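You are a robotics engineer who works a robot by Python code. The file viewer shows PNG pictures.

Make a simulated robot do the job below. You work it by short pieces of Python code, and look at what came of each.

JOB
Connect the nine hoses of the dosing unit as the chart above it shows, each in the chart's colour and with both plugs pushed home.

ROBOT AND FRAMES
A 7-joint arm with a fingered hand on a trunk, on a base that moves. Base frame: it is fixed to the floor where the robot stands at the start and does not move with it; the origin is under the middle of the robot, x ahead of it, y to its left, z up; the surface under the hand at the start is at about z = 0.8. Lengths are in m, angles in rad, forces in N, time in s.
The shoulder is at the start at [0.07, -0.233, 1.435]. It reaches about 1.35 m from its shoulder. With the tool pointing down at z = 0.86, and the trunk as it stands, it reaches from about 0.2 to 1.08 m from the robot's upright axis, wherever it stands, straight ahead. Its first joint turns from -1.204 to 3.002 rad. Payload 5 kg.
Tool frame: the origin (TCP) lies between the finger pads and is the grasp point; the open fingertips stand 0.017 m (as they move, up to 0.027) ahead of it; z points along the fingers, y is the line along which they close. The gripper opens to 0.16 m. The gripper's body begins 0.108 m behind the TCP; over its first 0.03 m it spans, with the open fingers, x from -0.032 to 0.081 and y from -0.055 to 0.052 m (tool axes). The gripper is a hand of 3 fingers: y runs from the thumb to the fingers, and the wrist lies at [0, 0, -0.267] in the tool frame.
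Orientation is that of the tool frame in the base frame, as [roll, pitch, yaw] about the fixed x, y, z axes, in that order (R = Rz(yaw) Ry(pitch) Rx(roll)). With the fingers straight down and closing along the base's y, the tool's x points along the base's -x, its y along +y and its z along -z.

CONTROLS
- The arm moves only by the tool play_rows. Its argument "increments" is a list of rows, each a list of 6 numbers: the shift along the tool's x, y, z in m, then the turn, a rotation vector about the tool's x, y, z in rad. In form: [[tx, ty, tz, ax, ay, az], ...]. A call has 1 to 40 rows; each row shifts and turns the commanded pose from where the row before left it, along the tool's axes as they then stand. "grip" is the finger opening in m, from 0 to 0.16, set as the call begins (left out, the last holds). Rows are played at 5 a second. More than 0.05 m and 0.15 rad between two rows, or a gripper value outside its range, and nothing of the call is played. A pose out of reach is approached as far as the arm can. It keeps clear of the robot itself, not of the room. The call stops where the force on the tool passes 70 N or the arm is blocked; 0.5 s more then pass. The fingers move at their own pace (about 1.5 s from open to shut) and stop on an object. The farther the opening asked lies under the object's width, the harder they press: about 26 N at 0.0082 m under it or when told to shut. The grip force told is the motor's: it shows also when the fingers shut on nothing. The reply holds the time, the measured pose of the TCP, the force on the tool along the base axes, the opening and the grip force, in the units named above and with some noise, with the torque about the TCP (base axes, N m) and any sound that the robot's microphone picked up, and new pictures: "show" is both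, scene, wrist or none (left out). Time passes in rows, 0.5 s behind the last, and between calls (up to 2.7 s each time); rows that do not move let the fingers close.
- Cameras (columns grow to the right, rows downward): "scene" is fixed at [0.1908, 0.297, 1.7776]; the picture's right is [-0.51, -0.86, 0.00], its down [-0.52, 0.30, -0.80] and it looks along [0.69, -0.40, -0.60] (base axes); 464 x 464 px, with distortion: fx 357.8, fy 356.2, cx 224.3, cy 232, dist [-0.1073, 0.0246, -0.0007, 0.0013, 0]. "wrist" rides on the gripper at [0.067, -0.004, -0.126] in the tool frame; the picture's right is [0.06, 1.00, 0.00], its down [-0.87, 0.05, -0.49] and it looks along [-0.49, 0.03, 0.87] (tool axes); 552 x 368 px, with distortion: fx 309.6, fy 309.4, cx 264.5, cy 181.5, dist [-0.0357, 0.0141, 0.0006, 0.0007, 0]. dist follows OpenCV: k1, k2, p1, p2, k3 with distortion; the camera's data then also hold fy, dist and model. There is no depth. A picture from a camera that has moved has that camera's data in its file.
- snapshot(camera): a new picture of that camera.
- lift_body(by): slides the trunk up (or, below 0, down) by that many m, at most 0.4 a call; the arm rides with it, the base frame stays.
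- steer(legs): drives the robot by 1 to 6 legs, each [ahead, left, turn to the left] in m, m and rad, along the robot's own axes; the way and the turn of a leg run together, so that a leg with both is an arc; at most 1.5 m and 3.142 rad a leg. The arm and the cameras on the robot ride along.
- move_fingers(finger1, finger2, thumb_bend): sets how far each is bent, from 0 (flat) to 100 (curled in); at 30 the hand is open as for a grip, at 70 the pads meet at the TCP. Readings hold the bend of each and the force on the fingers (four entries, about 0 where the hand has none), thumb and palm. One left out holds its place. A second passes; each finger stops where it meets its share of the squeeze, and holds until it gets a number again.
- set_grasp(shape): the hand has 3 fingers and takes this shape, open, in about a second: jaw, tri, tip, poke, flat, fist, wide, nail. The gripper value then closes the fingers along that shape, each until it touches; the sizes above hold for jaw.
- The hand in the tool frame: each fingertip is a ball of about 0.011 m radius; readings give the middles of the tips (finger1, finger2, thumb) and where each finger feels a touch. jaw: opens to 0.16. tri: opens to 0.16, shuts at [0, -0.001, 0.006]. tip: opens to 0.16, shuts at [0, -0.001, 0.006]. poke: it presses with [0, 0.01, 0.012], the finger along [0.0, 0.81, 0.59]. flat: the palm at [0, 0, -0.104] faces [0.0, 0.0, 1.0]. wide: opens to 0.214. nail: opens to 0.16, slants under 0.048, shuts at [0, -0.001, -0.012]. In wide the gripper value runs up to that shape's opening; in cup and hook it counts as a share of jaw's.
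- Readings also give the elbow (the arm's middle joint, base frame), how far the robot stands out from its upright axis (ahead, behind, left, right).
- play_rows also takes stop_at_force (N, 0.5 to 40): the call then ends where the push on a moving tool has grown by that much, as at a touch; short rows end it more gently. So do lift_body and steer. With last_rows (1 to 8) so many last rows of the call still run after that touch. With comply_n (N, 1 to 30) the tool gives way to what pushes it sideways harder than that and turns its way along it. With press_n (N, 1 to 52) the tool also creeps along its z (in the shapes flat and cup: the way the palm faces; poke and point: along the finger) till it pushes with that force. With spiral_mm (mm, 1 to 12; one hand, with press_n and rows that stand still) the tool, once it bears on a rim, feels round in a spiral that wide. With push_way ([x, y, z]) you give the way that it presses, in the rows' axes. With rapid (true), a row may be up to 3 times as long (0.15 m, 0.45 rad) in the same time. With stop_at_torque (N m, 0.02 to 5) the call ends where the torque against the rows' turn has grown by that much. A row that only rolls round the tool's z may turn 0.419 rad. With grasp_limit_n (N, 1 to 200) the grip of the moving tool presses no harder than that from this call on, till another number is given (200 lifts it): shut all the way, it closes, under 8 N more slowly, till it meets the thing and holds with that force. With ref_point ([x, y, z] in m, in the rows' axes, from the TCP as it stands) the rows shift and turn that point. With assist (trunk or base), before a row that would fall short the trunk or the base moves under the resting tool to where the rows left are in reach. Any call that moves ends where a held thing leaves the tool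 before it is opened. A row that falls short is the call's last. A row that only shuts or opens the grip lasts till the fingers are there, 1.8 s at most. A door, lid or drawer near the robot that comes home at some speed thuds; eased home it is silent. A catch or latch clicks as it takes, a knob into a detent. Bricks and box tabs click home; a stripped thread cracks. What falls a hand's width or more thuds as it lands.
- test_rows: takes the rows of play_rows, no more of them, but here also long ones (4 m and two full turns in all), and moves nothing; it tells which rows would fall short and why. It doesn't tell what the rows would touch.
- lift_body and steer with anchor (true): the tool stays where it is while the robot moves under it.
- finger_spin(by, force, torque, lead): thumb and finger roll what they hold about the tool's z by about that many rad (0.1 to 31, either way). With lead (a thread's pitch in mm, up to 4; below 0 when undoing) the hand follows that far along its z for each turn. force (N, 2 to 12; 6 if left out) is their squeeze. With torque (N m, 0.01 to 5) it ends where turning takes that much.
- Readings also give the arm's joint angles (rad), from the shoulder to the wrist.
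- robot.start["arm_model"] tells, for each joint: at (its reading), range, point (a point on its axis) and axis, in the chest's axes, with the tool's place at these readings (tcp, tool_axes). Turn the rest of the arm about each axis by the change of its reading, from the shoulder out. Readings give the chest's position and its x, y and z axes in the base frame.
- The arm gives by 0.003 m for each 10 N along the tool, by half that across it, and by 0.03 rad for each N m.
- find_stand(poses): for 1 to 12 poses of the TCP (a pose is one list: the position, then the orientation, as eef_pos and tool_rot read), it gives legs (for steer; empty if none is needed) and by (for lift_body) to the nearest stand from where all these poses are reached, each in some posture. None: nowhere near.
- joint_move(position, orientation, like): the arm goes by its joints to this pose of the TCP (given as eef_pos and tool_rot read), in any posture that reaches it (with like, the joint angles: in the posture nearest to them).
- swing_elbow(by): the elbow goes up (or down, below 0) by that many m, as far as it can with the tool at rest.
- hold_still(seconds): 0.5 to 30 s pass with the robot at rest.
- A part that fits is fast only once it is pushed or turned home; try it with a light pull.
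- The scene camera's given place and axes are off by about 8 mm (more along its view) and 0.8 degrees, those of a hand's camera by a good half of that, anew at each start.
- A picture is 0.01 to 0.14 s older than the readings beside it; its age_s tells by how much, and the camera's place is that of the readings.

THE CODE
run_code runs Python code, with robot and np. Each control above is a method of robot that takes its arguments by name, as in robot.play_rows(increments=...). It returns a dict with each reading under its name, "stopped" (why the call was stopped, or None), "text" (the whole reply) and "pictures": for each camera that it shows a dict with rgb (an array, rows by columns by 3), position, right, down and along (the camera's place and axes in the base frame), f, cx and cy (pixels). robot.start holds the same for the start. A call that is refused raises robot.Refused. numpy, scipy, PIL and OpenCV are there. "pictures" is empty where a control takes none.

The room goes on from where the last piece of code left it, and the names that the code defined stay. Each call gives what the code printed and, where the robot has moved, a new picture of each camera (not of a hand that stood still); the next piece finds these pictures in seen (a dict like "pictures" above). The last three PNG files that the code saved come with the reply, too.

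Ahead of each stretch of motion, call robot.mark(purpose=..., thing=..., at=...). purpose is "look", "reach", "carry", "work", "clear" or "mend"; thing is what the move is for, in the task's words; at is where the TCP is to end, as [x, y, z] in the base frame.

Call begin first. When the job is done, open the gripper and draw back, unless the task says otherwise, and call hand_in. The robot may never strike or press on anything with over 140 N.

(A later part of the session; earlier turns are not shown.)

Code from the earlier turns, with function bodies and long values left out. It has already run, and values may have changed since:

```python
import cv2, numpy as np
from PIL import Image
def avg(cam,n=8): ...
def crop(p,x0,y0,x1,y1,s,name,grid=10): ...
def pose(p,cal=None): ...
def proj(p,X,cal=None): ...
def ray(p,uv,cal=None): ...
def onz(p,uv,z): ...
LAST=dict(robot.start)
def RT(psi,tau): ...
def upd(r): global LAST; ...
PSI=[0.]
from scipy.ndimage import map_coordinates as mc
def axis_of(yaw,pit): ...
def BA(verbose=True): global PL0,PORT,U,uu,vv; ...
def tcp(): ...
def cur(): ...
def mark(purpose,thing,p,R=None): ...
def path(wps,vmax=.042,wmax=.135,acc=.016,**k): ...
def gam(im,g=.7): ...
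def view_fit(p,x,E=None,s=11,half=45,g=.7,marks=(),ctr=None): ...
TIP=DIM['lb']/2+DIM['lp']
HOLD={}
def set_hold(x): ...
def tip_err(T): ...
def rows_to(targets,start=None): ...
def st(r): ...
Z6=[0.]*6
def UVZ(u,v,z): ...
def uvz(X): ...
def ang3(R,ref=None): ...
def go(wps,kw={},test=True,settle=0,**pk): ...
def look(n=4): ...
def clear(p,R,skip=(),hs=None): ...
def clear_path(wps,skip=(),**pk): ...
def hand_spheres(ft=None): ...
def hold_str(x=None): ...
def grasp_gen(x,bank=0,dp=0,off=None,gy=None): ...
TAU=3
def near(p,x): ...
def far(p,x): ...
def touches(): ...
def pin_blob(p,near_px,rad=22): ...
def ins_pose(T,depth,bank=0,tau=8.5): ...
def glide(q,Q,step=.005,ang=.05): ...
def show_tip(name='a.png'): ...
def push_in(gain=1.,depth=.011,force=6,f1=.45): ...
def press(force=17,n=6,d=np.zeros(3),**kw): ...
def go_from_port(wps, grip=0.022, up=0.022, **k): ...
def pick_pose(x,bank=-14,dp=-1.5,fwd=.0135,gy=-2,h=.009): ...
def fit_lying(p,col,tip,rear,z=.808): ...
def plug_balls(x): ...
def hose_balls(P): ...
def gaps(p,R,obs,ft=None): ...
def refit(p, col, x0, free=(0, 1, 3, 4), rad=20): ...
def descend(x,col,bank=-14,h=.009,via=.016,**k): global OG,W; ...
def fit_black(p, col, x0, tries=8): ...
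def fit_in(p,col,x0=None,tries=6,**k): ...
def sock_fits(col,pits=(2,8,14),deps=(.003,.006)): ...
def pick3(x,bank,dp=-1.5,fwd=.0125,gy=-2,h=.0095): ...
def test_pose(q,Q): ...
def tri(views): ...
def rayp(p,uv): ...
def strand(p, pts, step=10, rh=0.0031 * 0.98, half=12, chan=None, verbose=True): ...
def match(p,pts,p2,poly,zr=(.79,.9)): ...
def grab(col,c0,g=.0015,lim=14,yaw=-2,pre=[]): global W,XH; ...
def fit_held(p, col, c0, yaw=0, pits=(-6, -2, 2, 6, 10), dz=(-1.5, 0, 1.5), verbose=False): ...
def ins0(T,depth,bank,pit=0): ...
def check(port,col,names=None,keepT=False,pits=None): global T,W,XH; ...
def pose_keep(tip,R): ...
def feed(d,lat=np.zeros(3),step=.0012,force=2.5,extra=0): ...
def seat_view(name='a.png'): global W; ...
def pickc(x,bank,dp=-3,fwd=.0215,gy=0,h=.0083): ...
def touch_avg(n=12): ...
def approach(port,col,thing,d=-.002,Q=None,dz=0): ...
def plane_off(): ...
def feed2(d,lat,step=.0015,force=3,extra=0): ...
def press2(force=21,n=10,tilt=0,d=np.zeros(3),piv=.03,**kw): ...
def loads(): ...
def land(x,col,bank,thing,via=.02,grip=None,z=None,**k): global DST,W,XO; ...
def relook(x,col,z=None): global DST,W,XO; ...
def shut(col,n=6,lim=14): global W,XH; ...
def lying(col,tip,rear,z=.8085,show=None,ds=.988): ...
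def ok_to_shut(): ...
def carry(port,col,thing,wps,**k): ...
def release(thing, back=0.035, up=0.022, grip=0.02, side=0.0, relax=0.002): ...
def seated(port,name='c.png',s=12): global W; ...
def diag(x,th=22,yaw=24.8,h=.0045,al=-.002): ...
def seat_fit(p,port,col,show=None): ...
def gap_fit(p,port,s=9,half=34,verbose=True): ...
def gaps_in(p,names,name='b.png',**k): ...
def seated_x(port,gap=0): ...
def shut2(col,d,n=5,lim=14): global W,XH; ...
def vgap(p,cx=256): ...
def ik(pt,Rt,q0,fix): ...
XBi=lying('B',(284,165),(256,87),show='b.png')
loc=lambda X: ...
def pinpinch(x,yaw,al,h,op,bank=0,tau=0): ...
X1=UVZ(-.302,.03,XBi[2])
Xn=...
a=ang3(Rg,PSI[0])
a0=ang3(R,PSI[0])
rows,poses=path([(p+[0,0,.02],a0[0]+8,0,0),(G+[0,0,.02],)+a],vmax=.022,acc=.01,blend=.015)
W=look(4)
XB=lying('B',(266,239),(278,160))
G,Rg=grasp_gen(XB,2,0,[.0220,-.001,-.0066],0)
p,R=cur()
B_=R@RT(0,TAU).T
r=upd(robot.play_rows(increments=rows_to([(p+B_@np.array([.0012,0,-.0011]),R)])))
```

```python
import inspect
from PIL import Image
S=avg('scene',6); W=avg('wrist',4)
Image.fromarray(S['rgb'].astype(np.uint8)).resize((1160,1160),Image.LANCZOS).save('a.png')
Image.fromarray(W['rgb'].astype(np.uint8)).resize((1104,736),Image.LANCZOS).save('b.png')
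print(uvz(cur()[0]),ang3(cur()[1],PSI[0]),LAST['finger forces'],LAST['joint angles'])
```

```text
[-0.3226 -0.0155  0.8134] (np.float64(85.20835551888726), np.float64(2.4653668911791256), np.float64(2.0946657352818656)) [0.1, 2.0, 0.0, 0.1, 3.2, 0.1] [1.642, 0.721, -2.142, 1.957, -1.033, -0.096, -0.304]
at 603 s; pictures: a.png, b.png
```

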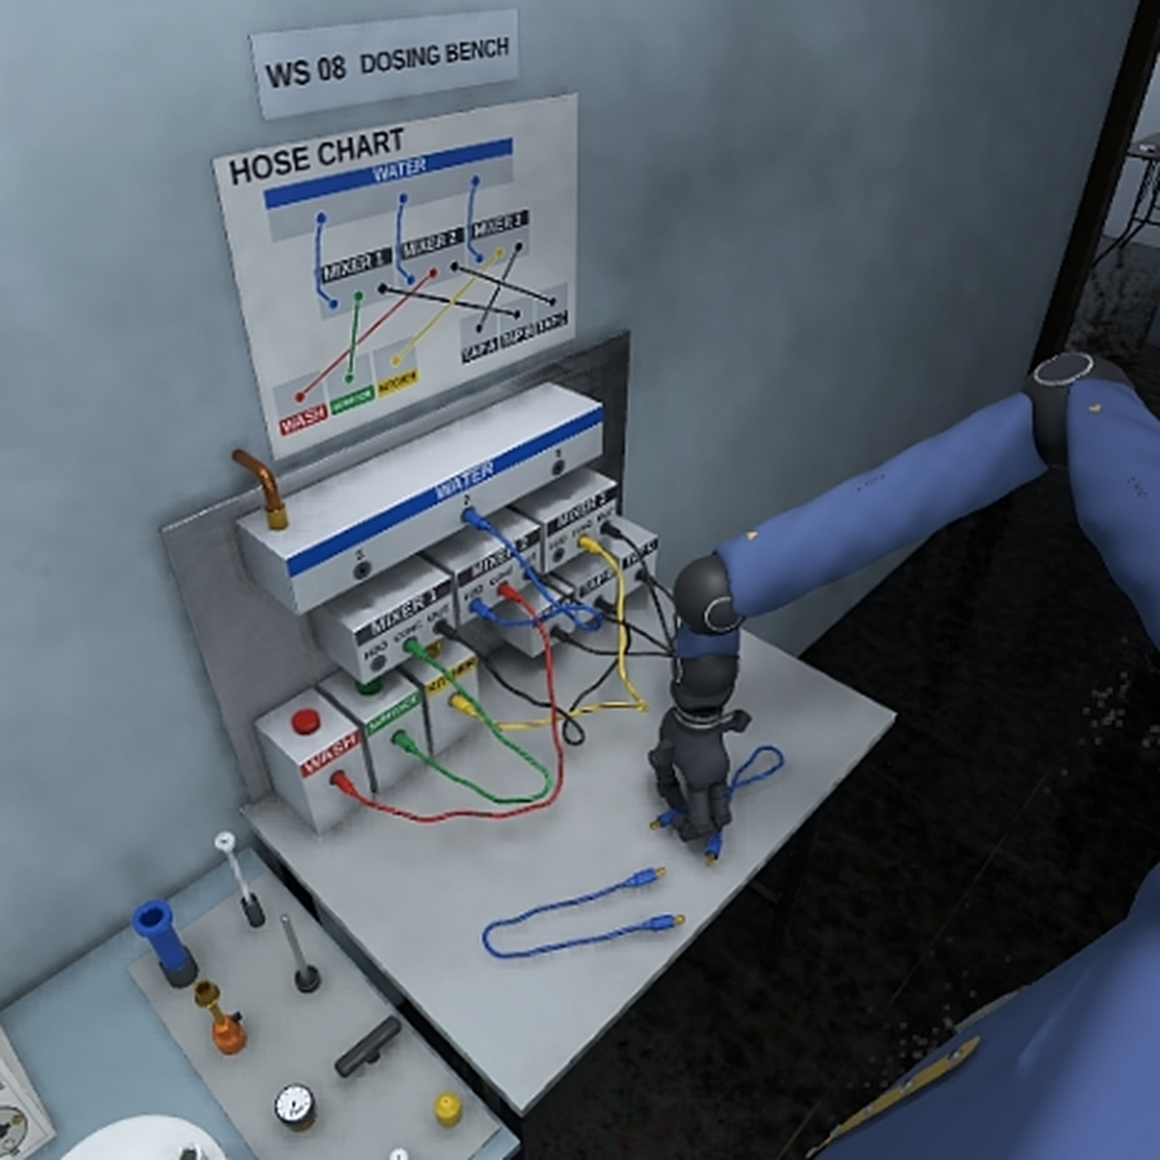

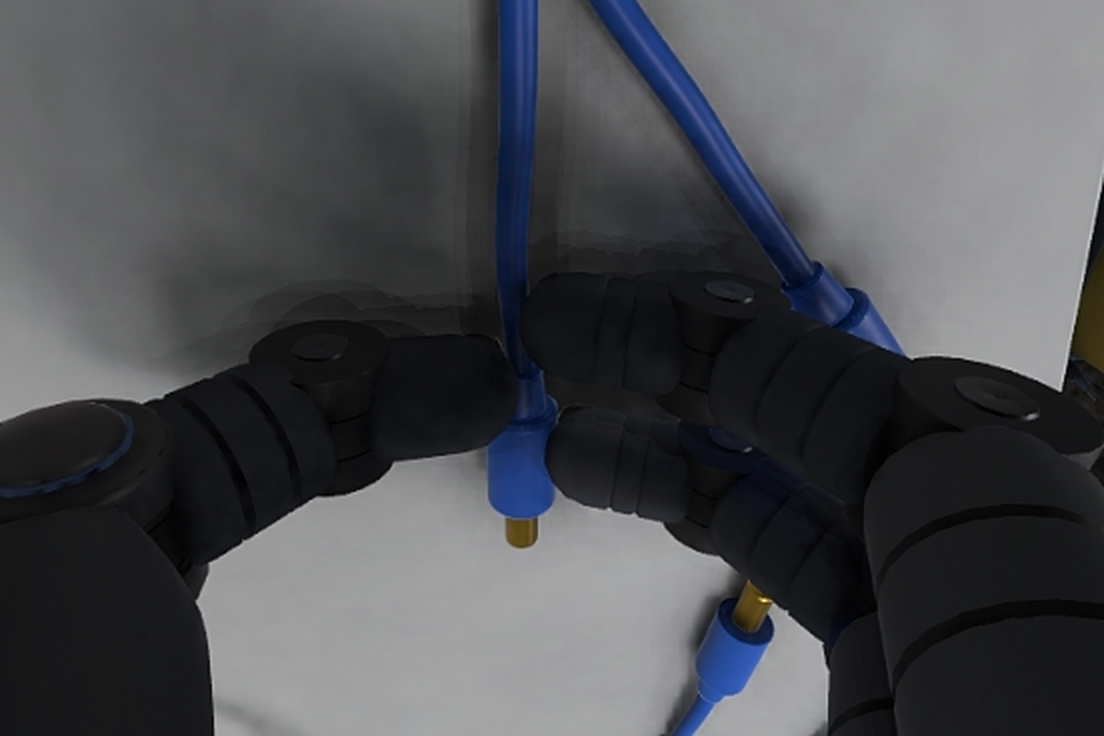

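```python
HS=hand_spheres(); T=PORT['M3H']+[0,0,.001]-vv*.0004
for b in(-8,-4,0,4,8):
    q,Q=ins0(T,.0157,b,1.5); print(b,np.round(ang3(Q,15),1),clear(q,Q))
q,Q=ins0(T,-.009,0,1.5); a=ang3(Q,15); p,R=cur(); a0=ang3(R,PSI[0])
wps=[(p+[0,0,.05],)+a0,(UVZ(-.335,-.04,1.0),60,3,0),(UVZ(-.33,-.05,1.17),30,3,0)]
print(clear_path(wps))
mark('carry','blue hose plug to Mixer 3 H2O',q,Q)
r=go(wps,vmax=.035,settle=2); print(r['fingertips'],r.get('touch'))
S=avg('scene',6); crop(gam(S['rgb']),190,170,380,380,5,'a.png')
```

```text
-8 [12.6  4.1 -7.9] {'table': (217, 'f1'), 'unit': (2, 'f2-M2'), 'plugs': (0, 'f2-M2O'), 'blue': (82, 'palm'), 'K2': (141, 'f1'), 'grn': (190, 'f1'), 'K1': (51, 'th'), 'red': (43, 'f1'), 'yel': (9, 'th'), 'K3': (9, 'f1')}
-4 [12.6  3.8 -3.9] {'table': (218, 'f1'), 'unit': (2, 'f2-M2'), 'plugs': (2, 'f2-M2O'), 'blue': (87, 'f1'), 'K2': (145, 'f1'), 'grn': (194, 'f1'), 'K1': (47, 'th'), 'red': (48, 'f1'), 'yel': (6, 'th'), 'K3': (12, 'f1')}
0 [12.6  3.6  0.1] {'table': (219, 'f1'), 'unit': (2, 'f2-M2'), 'plugs': (2, 'th-M3C'), 'blue': (92, 'f1'), 'K2': (147, 'th'), 'grn': (198, 'f1'), 'K1': (43, 'th'), 'red': (53, 'f1'), 'yel': (4, 'th'), 'K3': (14, 'f1')}
4 [12.6  3.4  4.1] {'table': (220, 'f1'), 'unit': (2, 'f2-M2'), 'plugs': (0, 'th-M3C'), 'blue': (97, 'f1'), 'K2': (144, 'th'), 'grn': (202, 'f1'), 'K1': (39, 'th'), 'red': (57, 'f1'), 'yel': (2, 'th'), 'K3': (16, 'f1')}
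8 [12.6  3.2  8.1] {'table': (219, 'th'), 'unit': (2, 'f2-M2'), 'plugs': (-2, 'th-M3C'), 'blue': (102, 'f1'), 'K2': (142, 'th'), 'grn': (207, 'f1'), 'K1': (34, 'th'), 'red': (61, 'f2'), 'yel': (0, 'th'), 'K3': (18, 'f1')}
(12, {'table': (12, 'f1', 0), 'unit': (247, 'th-TA', 0), 'plugs': (202, 'th-TA', 1), 'blue': (68, 'wrist', 0), 'K2': (86, 'th', 0), 'grn': (150, 'th', 0), 'K1': (107, 'th', 0), 'red': (121, 'th', 1), 'yel': (42, 'th', 1), 'K3': (132, 'th', 2)})
15 rows; err mm [-0.3  0.6  0.3] ang [30.   3.   0.2] | None t 606.6 F [-0.9, 0.3, 0.2] ff [0.0, 8.1, 0.1, 0.0, 11.8, 0.0] 
[[0.0153, 0.0047, -0.0106], [-0.014, 0.0123, -0.0122], [0.0005, -0.0135, -0.0136]] [None, [-0.0157, 0.0053, -0.0059], [-0.0044, -0.0059, -0.0041]]
at 607 s; pictures: scene, wrist, a.png
```

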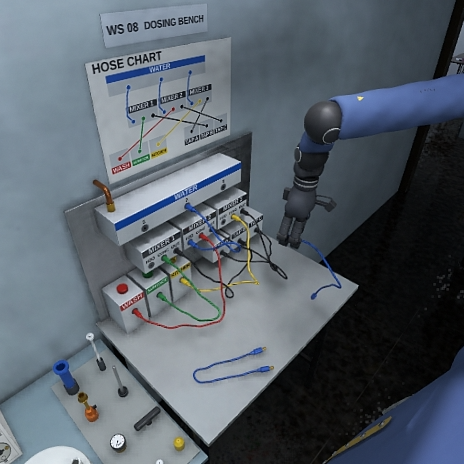

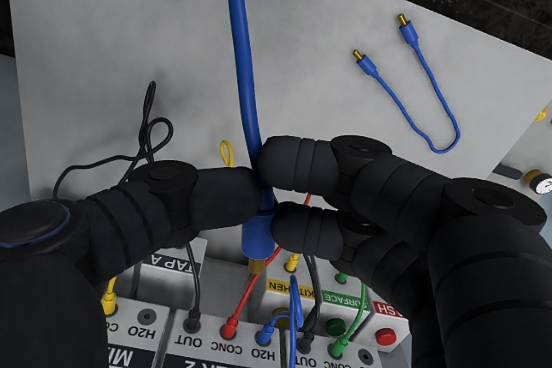

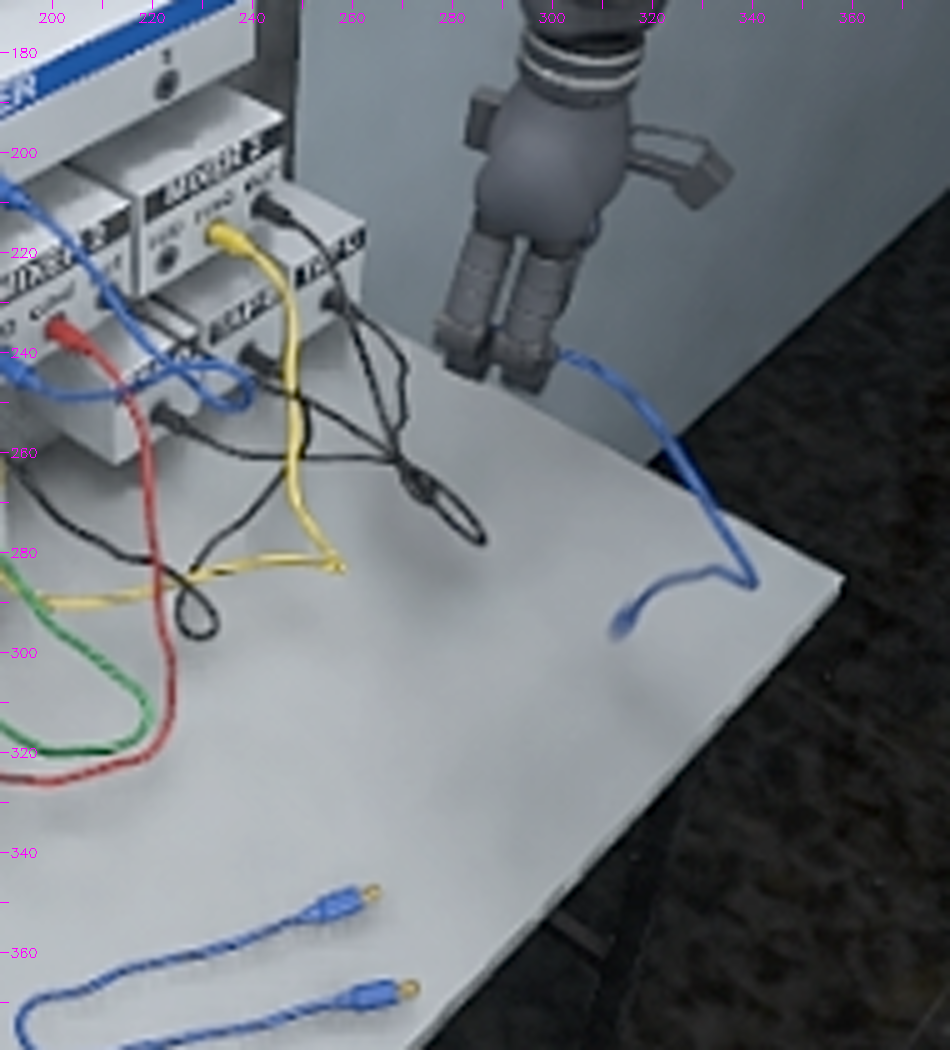

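```python
S=avg('scene',6); crop(gam(S['rgb']),270,220,380,330,9,'a.png')
for px in[(302,240),(314,247),(328,266),(340,286),(333,284),(320,288),(313,296)]:
    t,d=ray(S,px); print(px,[uvz(onz(S,[px],z)).tolist() for z in(1.15,1.1,1.05,1.0,.95,.9)])
W=look(3); c,(yw,pt)=hold_str(); XH=fit_held(W,'B',c,yw,pits=(pt-5,pt-2,pt,pt+2,pt+5),dz=(-1,0,1)); Image.fromarray(view_fit(W,XH[0],XH[1],s=7,half=62,g=.5)).save('b.png')
```

```text
(302, 240) [[-0.3418, -0.0785, 1.15], [-0.3112, -0.1351, 1.1], [-0.2805, -0.1917, 1.05], [-0.2499, -0.2483, 1.0], [-0.2192, -0.305, 0.95], [-0.1886, -0.3616, 0.9]]
(314, 247) [[-0.3834, -0.0758, 1.15], [-0.3561, -0.1322, 1.1], [-0.3287, -0.1886, 1.05], [-0.3014, -0.245, 1.0], [-0.274, -0.3014, 0.95], [-0.2467, -0.3579, 0.9]]
(328, 266) [[-0.4523, -0.0355, 1.15], [-0.4305, -0.0887, 1.1], [-0.4086, -0.142, 1.05], [-0.3867, -0.1952, 1.0], [-0.3649, -0.2484, 0.95], [-0.343, -0.3016, 0.9]]
(340, 286) [[-0.5119, 0.0066, 1.15], [-0.4948, -0.0433, 1.1], [-0.4776, -0.0931, 1.05], [-0.4605, -0.143, 1.0], [-0.4434, -0.1928, 0.95], [-0.4262, -0.2427, 0.9]]
(333, 284) [[-0.4958, 0.0125, 1.15], [-0.4774, -0.0369, 1.1], [-0.4589, -0.0863, 1.05], [-0.4405, -0.1357, 1.0], [-0.4221, -0.1851, 0.95], [-0.4037, -0.2345, 0.9]]
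(320, 288) [[-0.4797, 0.0462, 1.15], [-0.46, -0.0005, 1.1], [-0.4403, -0.0472, 1.05], [-0.4206, -0.094, 1.0], [-0.4009, -0.1407, 0.95], [-0.3812, -0.1874, 0.9]]
(313, 296) [[-0.4818, 0.08, 1.15], [-0.4622, 0.0359, 1.1], [-0.4427, -0.0081, 1.05], [-0.4232, -0.0521, 1.0], [-0.4036, -0.0962, 0.95], [-0.3841, -0.1402, 0.9]]
fit 57.0 0.21 42 44 hold (array([20.6, -2.9, -5.9]), array([-0.5,  0.5]))
at 610 s; pictures: a.png, b.png
```

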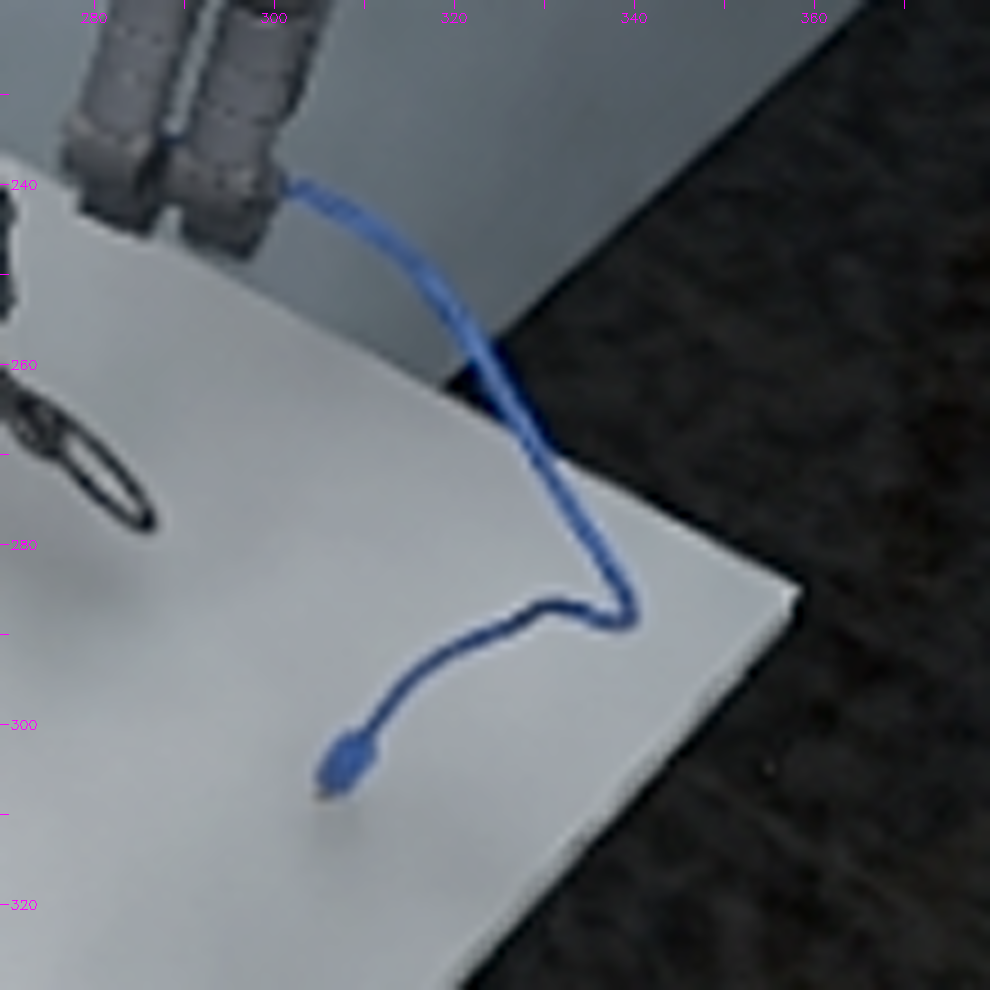

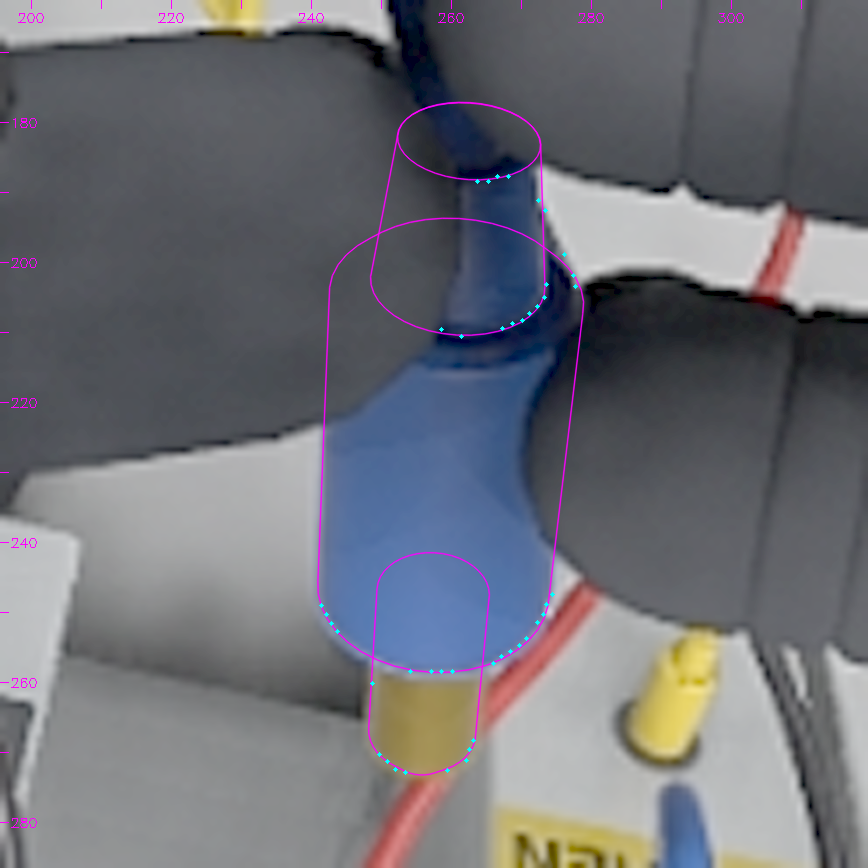

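```python
set_hold(near(W,XH[0])); HS=hand_spheres()
q,Q=ins0(T,-.009,-2,1.5); a=ang3(Q,15); print(a)
wps=[(UVZ(-.31,-.07,1.05),22,3,0),(UVZ(-.27,-.09,1.015),)+a]
print(clear_path(wps))
r=go(wps,vmax=.03,settle=2); print(r['fingertips'],r.get('touch'))
S=avg('scene',6); crop(gam(S['rgb']),200,190,360,350,6,'a.png')
```

```text
(np.float64(16.180580839190686), np.float64(3.993234692062229), np.float64(-2.0110947158484445))
(7, {'table': (201, 'f1', 6), 'unit': (243, 'palm-water', 6), 'plugs': (191, 'f2-M2O', 6), 'blue': (68, 'f2', 4), 'K2': (174, 'f2', 6), 'grn': (219, 'f2', 6), 'K1': (136, 'th', 6), 'red': (153, 'f2', 6), 'yel': (124, 'f2', 6), 'K3': (134, 'f2', 6)})
10 rows; err mm [-0.7 -1.1 -0.7] ang [16.5  4.  -2.1] | None t 611.7 F [0.4, 0.5, -0.5] ff [0.0, 7.8, 0.0, 0.1, 12.0, 0.0] 
[[0.0153, 0.0047, -0.0106], [-0.014, 0.0123, -0.0122], [0.0005, -0.0135, -0.0136]] [None, [-0.0161, 0.0052, -0.0061], [-0.0044, -0.0054, -0.0049]]
at 612 s; pictures: scene, wrist, a.png
```

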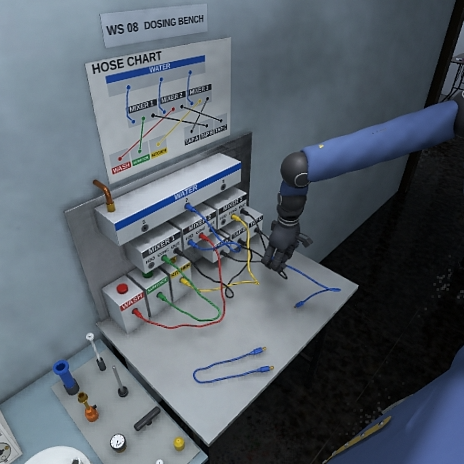

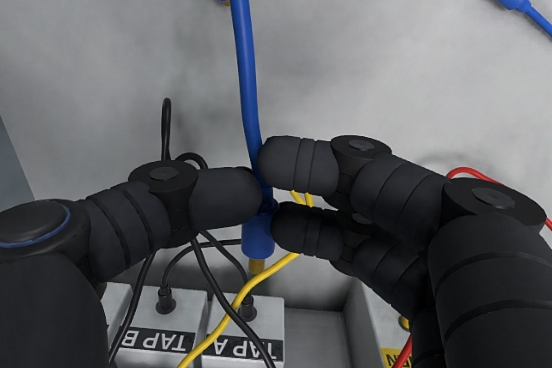

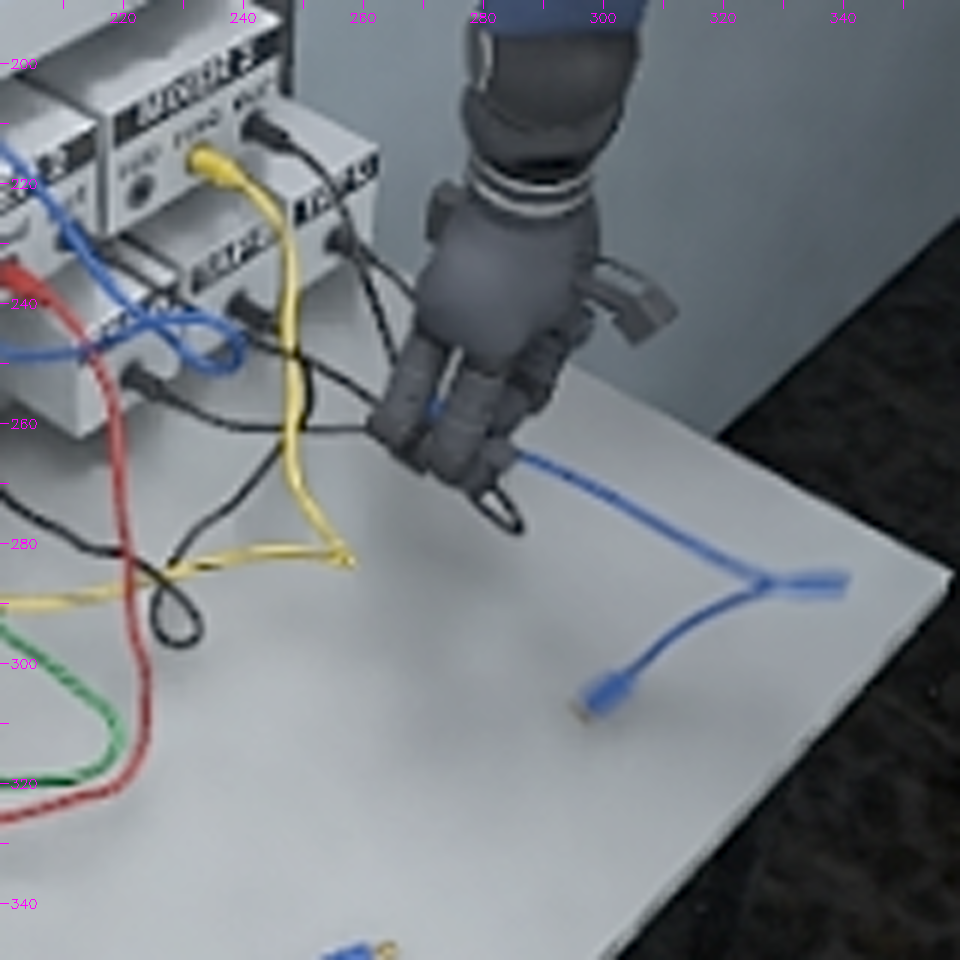

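```python
print(uvz(onz(S,[(297,308)],.803)))
wps=[(q-uu*.03,)+a,(q,)+a]
carry('M3H','B','blue hose plug to Mixer 3 H2O',wps)
S=avg('scene',6); crop(gam(S['rgb']),190,190,350,350,6,'b.png')
```

```text
[-0.3367 -0.1381  0.803 ]
(8, {'table': (202, 'f1', 0), 'unit': (31, 'palm-water', 7), 'plugs': (8, 'th-M3C', 7), 'blue': (69, 'f2', 1), 'K2': (146, 'f1', 4), 'grn': (196, 'f2', 3), 'K1': (49, 'th', 7), 'red': (51, 'f2', 7), 'yel': (12, 'th', 7), 'K3': (11, 'f2', 7)})
10 rows; err mm [-0.7  0.   4.9] ang [16.   4.1 -2. ] | None t 614.8 F [-1.0, -0.5, 0.2] ff [0.0, 7.6, 0.0, 0.0, 12.1, 0.0] 
[[0.0153, 0.0047, -0.0106], [-0.014, 0.0123, -0.0122], [0.0005, -0.0135, -0.0136]] [None, [-0.0147, 0.0046, -0.0056], [-0.0043, -0.0062, -0.0053]]
fit 62.0 0.1 48 52 hold (array([20.9, -3. , -6. ]), array([-0.8,  1.7]))
ports [('M3H', array([-0.6,  2.8]), 1.031, 42)] offset u,v,z [-1.4 -0.2  3. ]
tip err (array([-8.2, -0.3,  3.5]), array([-0.4,  2.8])) {'rear': [-36.0, 7.3, 4.1], 'front': [-6.9, 15.4, 6.1], 'thumb': [-21.0, -10.6, 8.0]}
forearm [-0.1063 -0.0664  1.3823] [1.941, 0.485, -2.204, 1.436, -1.122, 0.304, 0.66]
at 616 s; pictures: scene, wrist, a.png, b.png
```

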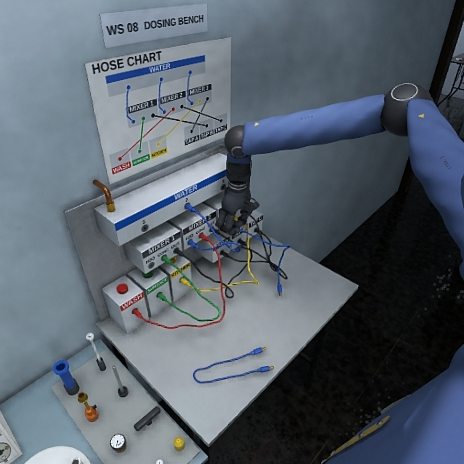

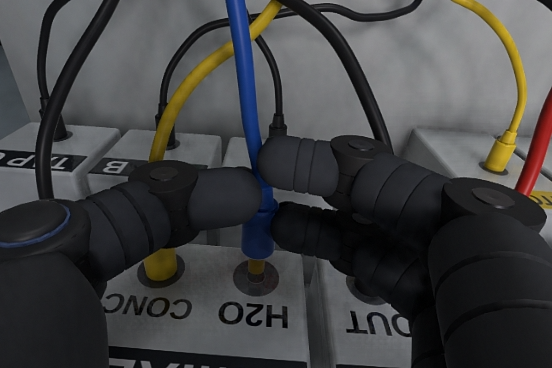

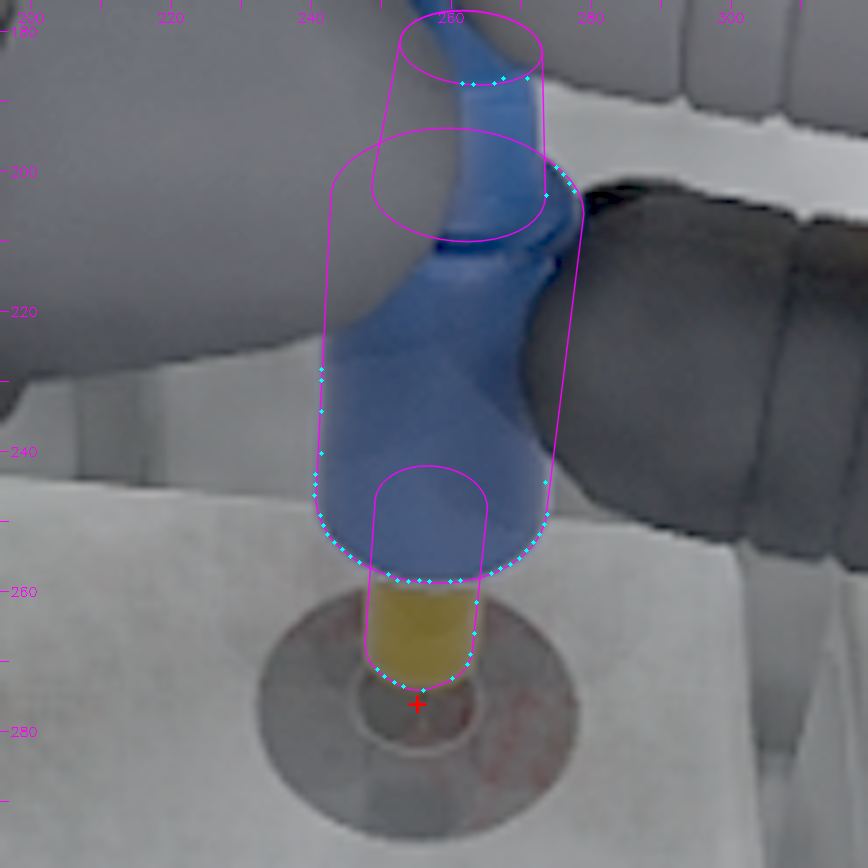

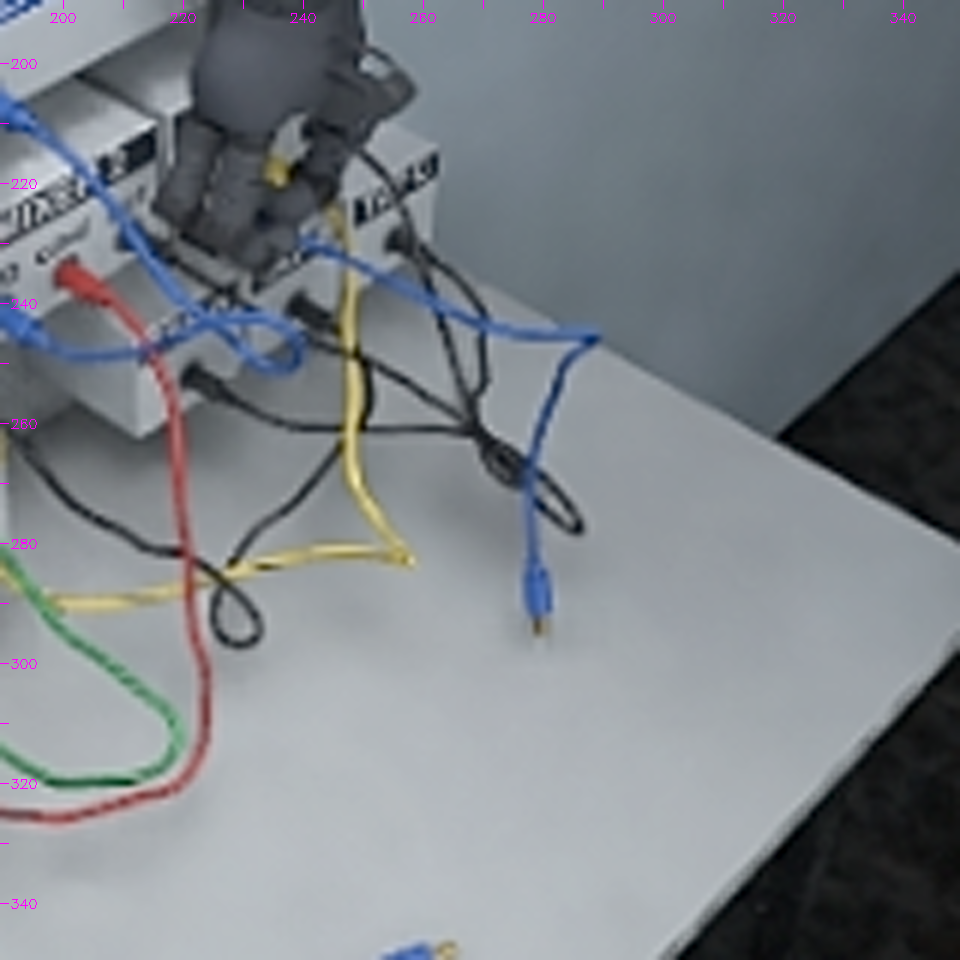

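```python
r=robot.snapshot(camera='wrist'); print([k for k in r.keys()]); 
r=upd(robot.hold_still(seconds=.5)); print(uvz(cur()[0]),uvz(q)); check('M3H','B')
```

```text
['stopped', 'text', 'taken', 'pictures']
[-0.0593 -0.1073  1.0373] [-0.0586 -0.1074  1.0323]
fit 69.0 0.11 52 54 hold (array([21. , -3. , -6.2]), array([-0.8,  1.8]))
ports [('M3H', array([-0.7,  2.9]), 1.031, 41)] offset u,v,z [-1.2 -0.2  3. ]
tip err (array([-8.1, -0.5,  3.5]), array([-0.6,  3. ])) {'rear': [-36.2, 7.3, 4.4], 'front': [-7.0, 15.4, 6.3], 'thumb': [-21.2, -10.5, 8.3]}
at 616 s; pictures: scene, wrist, a.png
```

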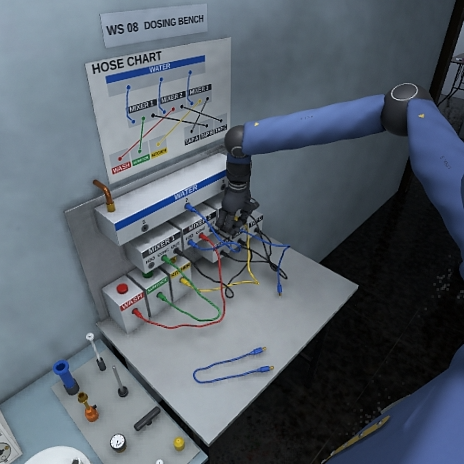

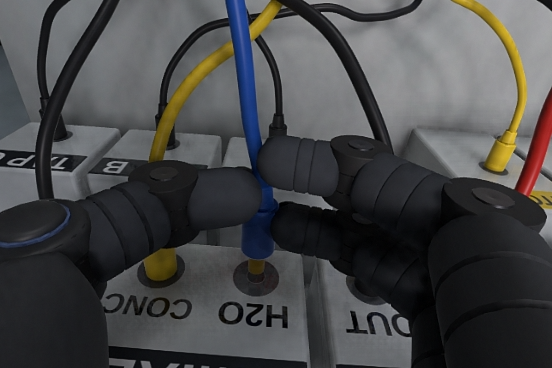

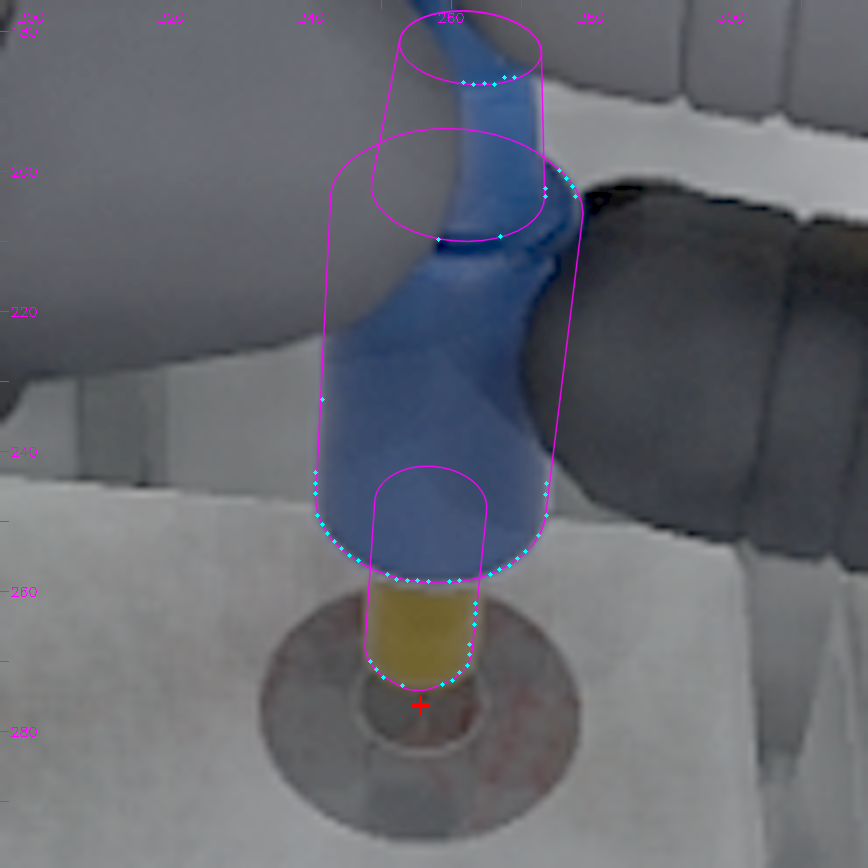

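```python
t_=pose(W)[1]; T=t_+(T-t_)*((PORT['M3H']-t_)@uu/((T-t_)@uu)); print((uvz(T)-uvz(PORT['M3H']))*1000)
_,Q=ins0(T,-.002,-2,2.0); print(ang3(Q,15))
approach('M3H','B','blue hose plug into Mixer 3 H2O',d=-.002,Q=Q,dz=.0003); plane_off()
```

```text
[ 0.  -0.2  2. ]
(np.float64(16.559279579894312), np.float64(3.1509094721556266), np.float64(-2.027578676278798))
None | t 617.1 F(u,v,z) [-0.4  0.5  0.6] mean None ff [0.0, 7.5, 0.0, 0.1, 11.9, 0.0] []
fit 65.0 0.08 45 45 hold (array([21.1, -3. , -6.2]), array([-0.6,  1.6]))
ports [('M3H', array([-1.6,  0.2]), 1.025, 28)] offset u,v,z [-0.5 -0.8  0.6]
tip err (array([-0.8, -0.4, -1.8]), array([0.1, 1.9])) {'rear': [-36.2, 7.4, 4.3], 'front': [-7.0, 15.4, 6.4], 'thumb': [-21.3, -10.5, 8.3]}
offset if at the face (v,z) [-0.4 -2.9]
at 617 s; pictures: scene, wrist, a.png
```

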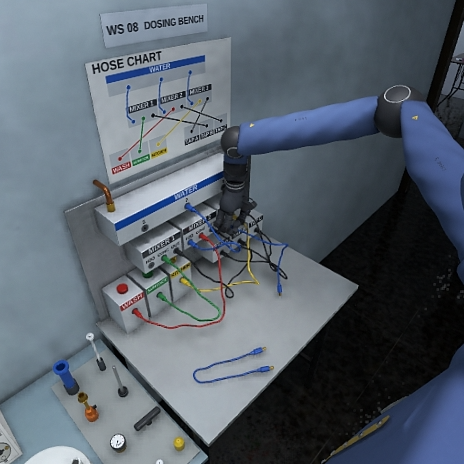

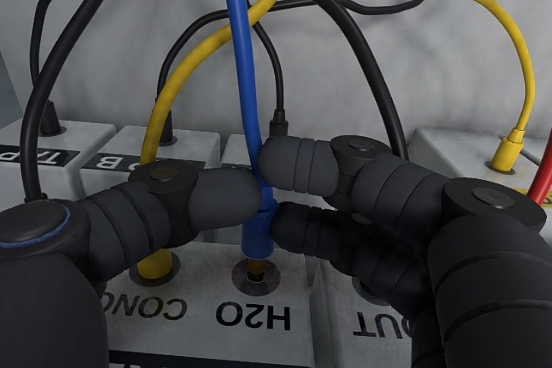

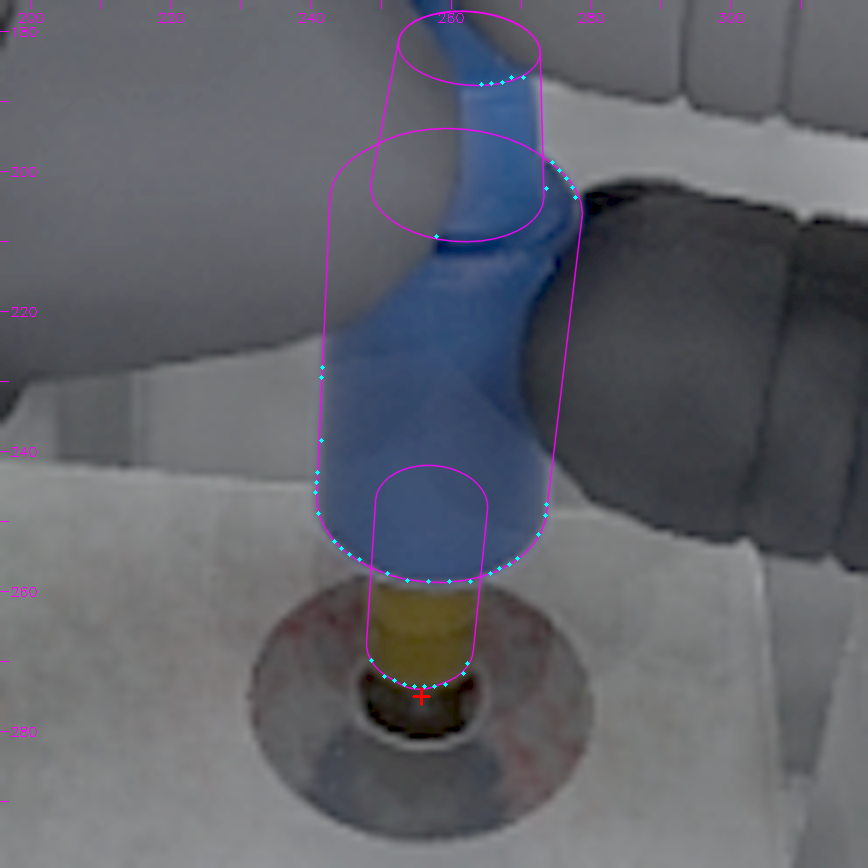

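```python
p,R=cur(); print(uvz(p),LAST['joint angles'],LAST.get('chest'))
r=upd(robot.play_rows(increments=rows_to([(p+[0,0,.0018]+vv*.0003,R)])+[Z6],stop_at_force=3)); st(r); print(uvz(cur()[0])); check('M3H','B'); plane_off()
```

```text
[-0.0512 -0.1083  1.0305] [1.927, 0.463, -2.21, 1.393, -1.129, 0.328, 0.632] None
None | t 618.0 F(u,v,z) [-0.2 -0.  -0.8] mean None ff [0.0, 7.7, 0.1, 0.1, 12.0, 0.0] []
[-0.0498 -0.1069  1.0327]
fit 35.0 0.16 38 48 hold (array([22.5, -2.9, -7.3]), array([-1.8,  6.8]))
ports [('M3H', array([0.1, 2.1]), 1.022, 33)] offset u,v,z [0.1 0.1 1.2]
tip err (array([ 1.3, -0.3,  1.3]), array([-0.7,  7.1])) {'rear': [-37.1, 6.7, 8.8], 'front': [-8.0, 15.2, 8.2], 'thumb': [-21.6, -10.9, 11.4]}
offset if at the face (v,z) [-0.3  2. ]
at 618 s; pictures: scene, wrist, a.png
```

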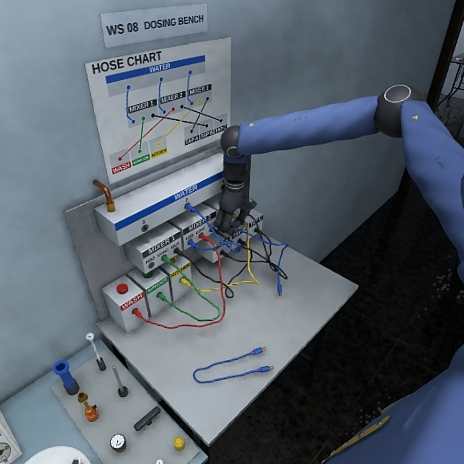

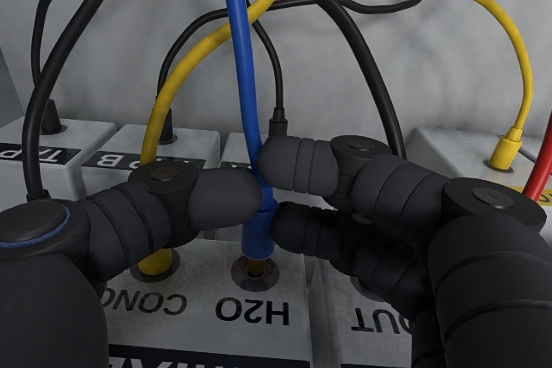

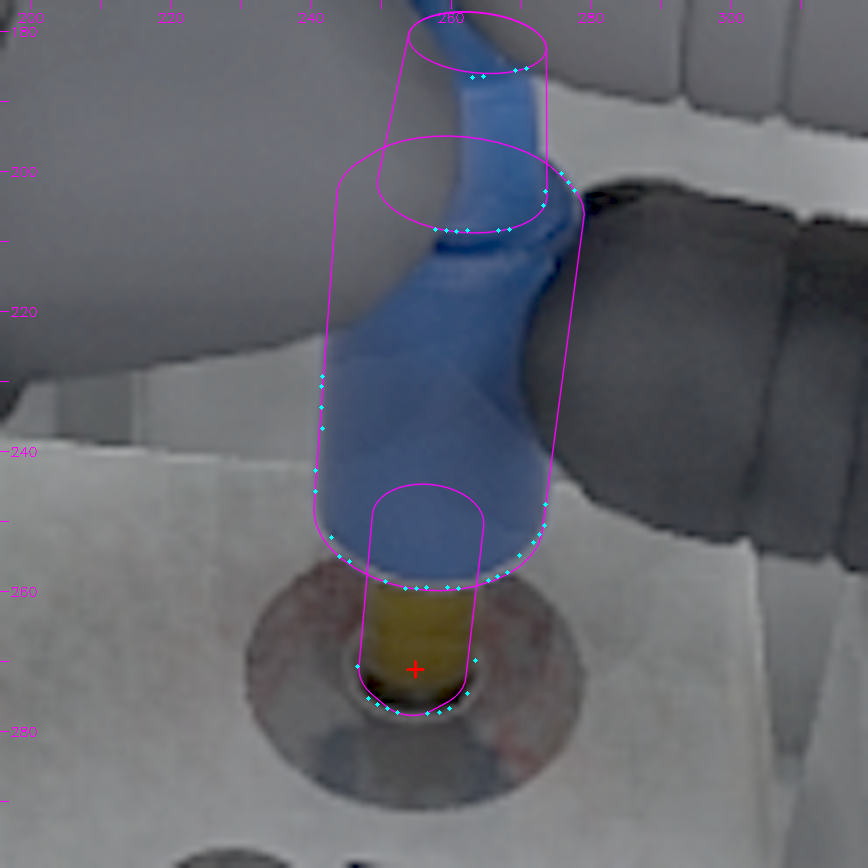

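```python
def put_hold(c,yw,pt):
    B=RT(0,TAU); HOLD['c']=B.T@np.array(c)*.001; HOLD['a']=B.T@axis_of(*np.radians([yw,pt]))
put_hold([21.1,-3,-6.2],-.6,1.6); print(tip_err(T))
r=feed(.011,np.array([0,0,.0003]),step=.0015,force=3); loads(); seat_view()
```

```text
(array([ 0.1,  0.2, -0.2]), array([0.3, 1.9]))
stopped in row 6: the force on the tool changed by as much as was asked; the commanded pose now lies on the row's line, as far along as the tool got | t 619.7 F(u,v,z) [-1.3 -0.6 -0.5] mean None ff [0.0, 7.8, 0.0, 0.1, 13.8, 0.0] []
moved [ 4.5  0.6 -0.7] tip [ 4.6  0.7 -0.9]
F [-1.3 -0.6 -0.5] M about the mouth [-0.021 -0.028 -0.031] hand [16.4  3.3 -2. ] tip (array([ 4.6,  0.7, -0.9]), array([0.2, 1.9]))
at 620 s; pictures: scene, wrist, a.png
```

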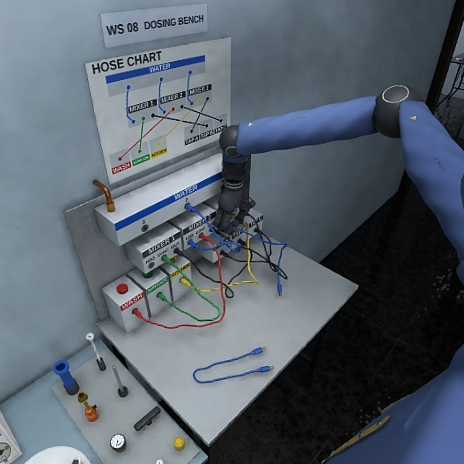

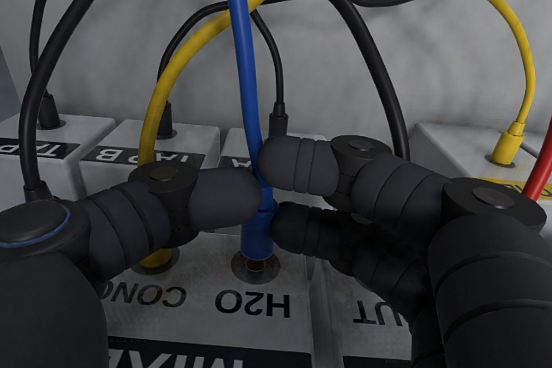

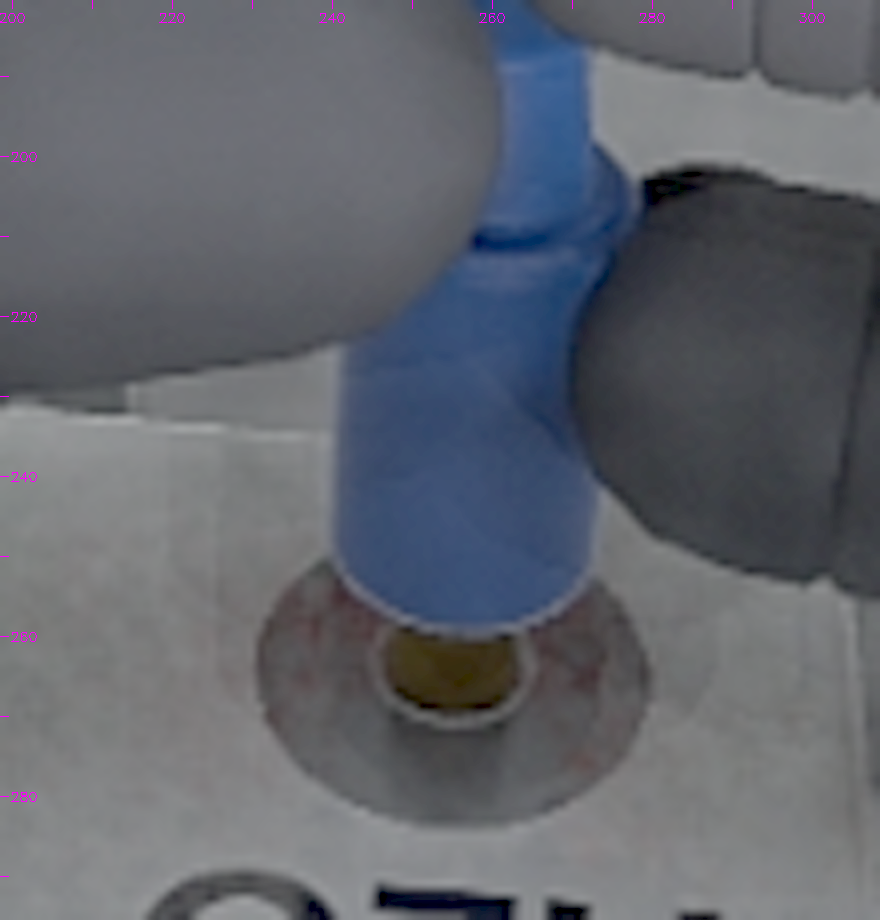

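```python
def bgap(p,cx=256):
    I=p['rgb'].astype(float); ys=np.arange(235,305,.1); col=lambda C,ds:np.mean([mc(C,[ys,np.full_like(ys,cx+d)],order=1) for d in ds],0)
    ds=(-2,-1,0,1,2); L=col(I.mean(2),ds); Y=col(I[...,2]-(I[...,0]+I[...,1])/2,ds); gY=-np.gradient(Y); i=gY[:350].argmax(); gL=np.gradient(L)
    cen=lambda g,k:(ys[k-12:k+13]*np.clip(g[k-12:k+13],0,None)**2).sum()/(np.clip(g[k-12:k+13],0,None)**2).sum()
    return cen(gY,i),ys,gL
e,ys_,gL=bgap(W); print(e,[(round(ys_[k],1),round(gL[k]*10,1)) for k in range(1,len(gL)-1) if gL[k]>.25 and gL[k]>=gL[k-1] and gL[k]>gL[k+1]][:12])
LOG=[]
def stepin(d,n=1,lat=np.zeros(3),**kw):
    pt,Rt=tcp(); row=list(Rt.T@(uu*d+lat/n))+[0,0,0]; r=upd(robot.play_rows(increments=[[float(x) for x in row]]*n,**kw)); w=look(2); LOG.append((w,r))
    print('tip',tip_err(T)[0],'F',np.round([np.dot(r['wrist_force'],uu),np.dot(r['wrist_force'],vv),r['wrist_force'][2]],1),r['finger forces'],r.get('heard',''),r['stopped']); return r
r=stepin(.0015,5,lat=np.array([0,0,.001])-vv*.0004,grasp_limit_n=20); seat_view(); loads()
```

```text
259.405506203792 [(np.float64(258.2), np.float64(8.7)), (np.float64(258.6), np.float64(8.7)), (np.float64(258.9), np.float64(8.7)), (np.float64(269.4), np.float64(17.0)), (np.float64(269.8), np.float64(17.0)), (np.float64(270.6), np.float64(15.5)), (np.float64(270.9), np.float64(15.5)), (np.float64(277.4), np.float64(2.6)), (np.float64(277.8), np.float64(2.6)), (np.float64(278.2), np.float64(2.8)), (np.float64(278.6), np.float64(2.8)), (np.float64(278.9), np.float64(2.8))]
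tip [ 8.8 -0.8  1.1] F [-11.4   2.    0.5] [0.0, 12.5, 0.0, 0.1, 17.9, 0.0]  None
F [-11.4   2.    0.5] M about the mouth [ 0.055  0.019 -0.032] hand [16.5  3.3 -2. ] tip (array([ 8.8, -0.8,  1.1]), array([0.3, 1.9]))
at 622 s; pictures: scene, wrist, a.png
```

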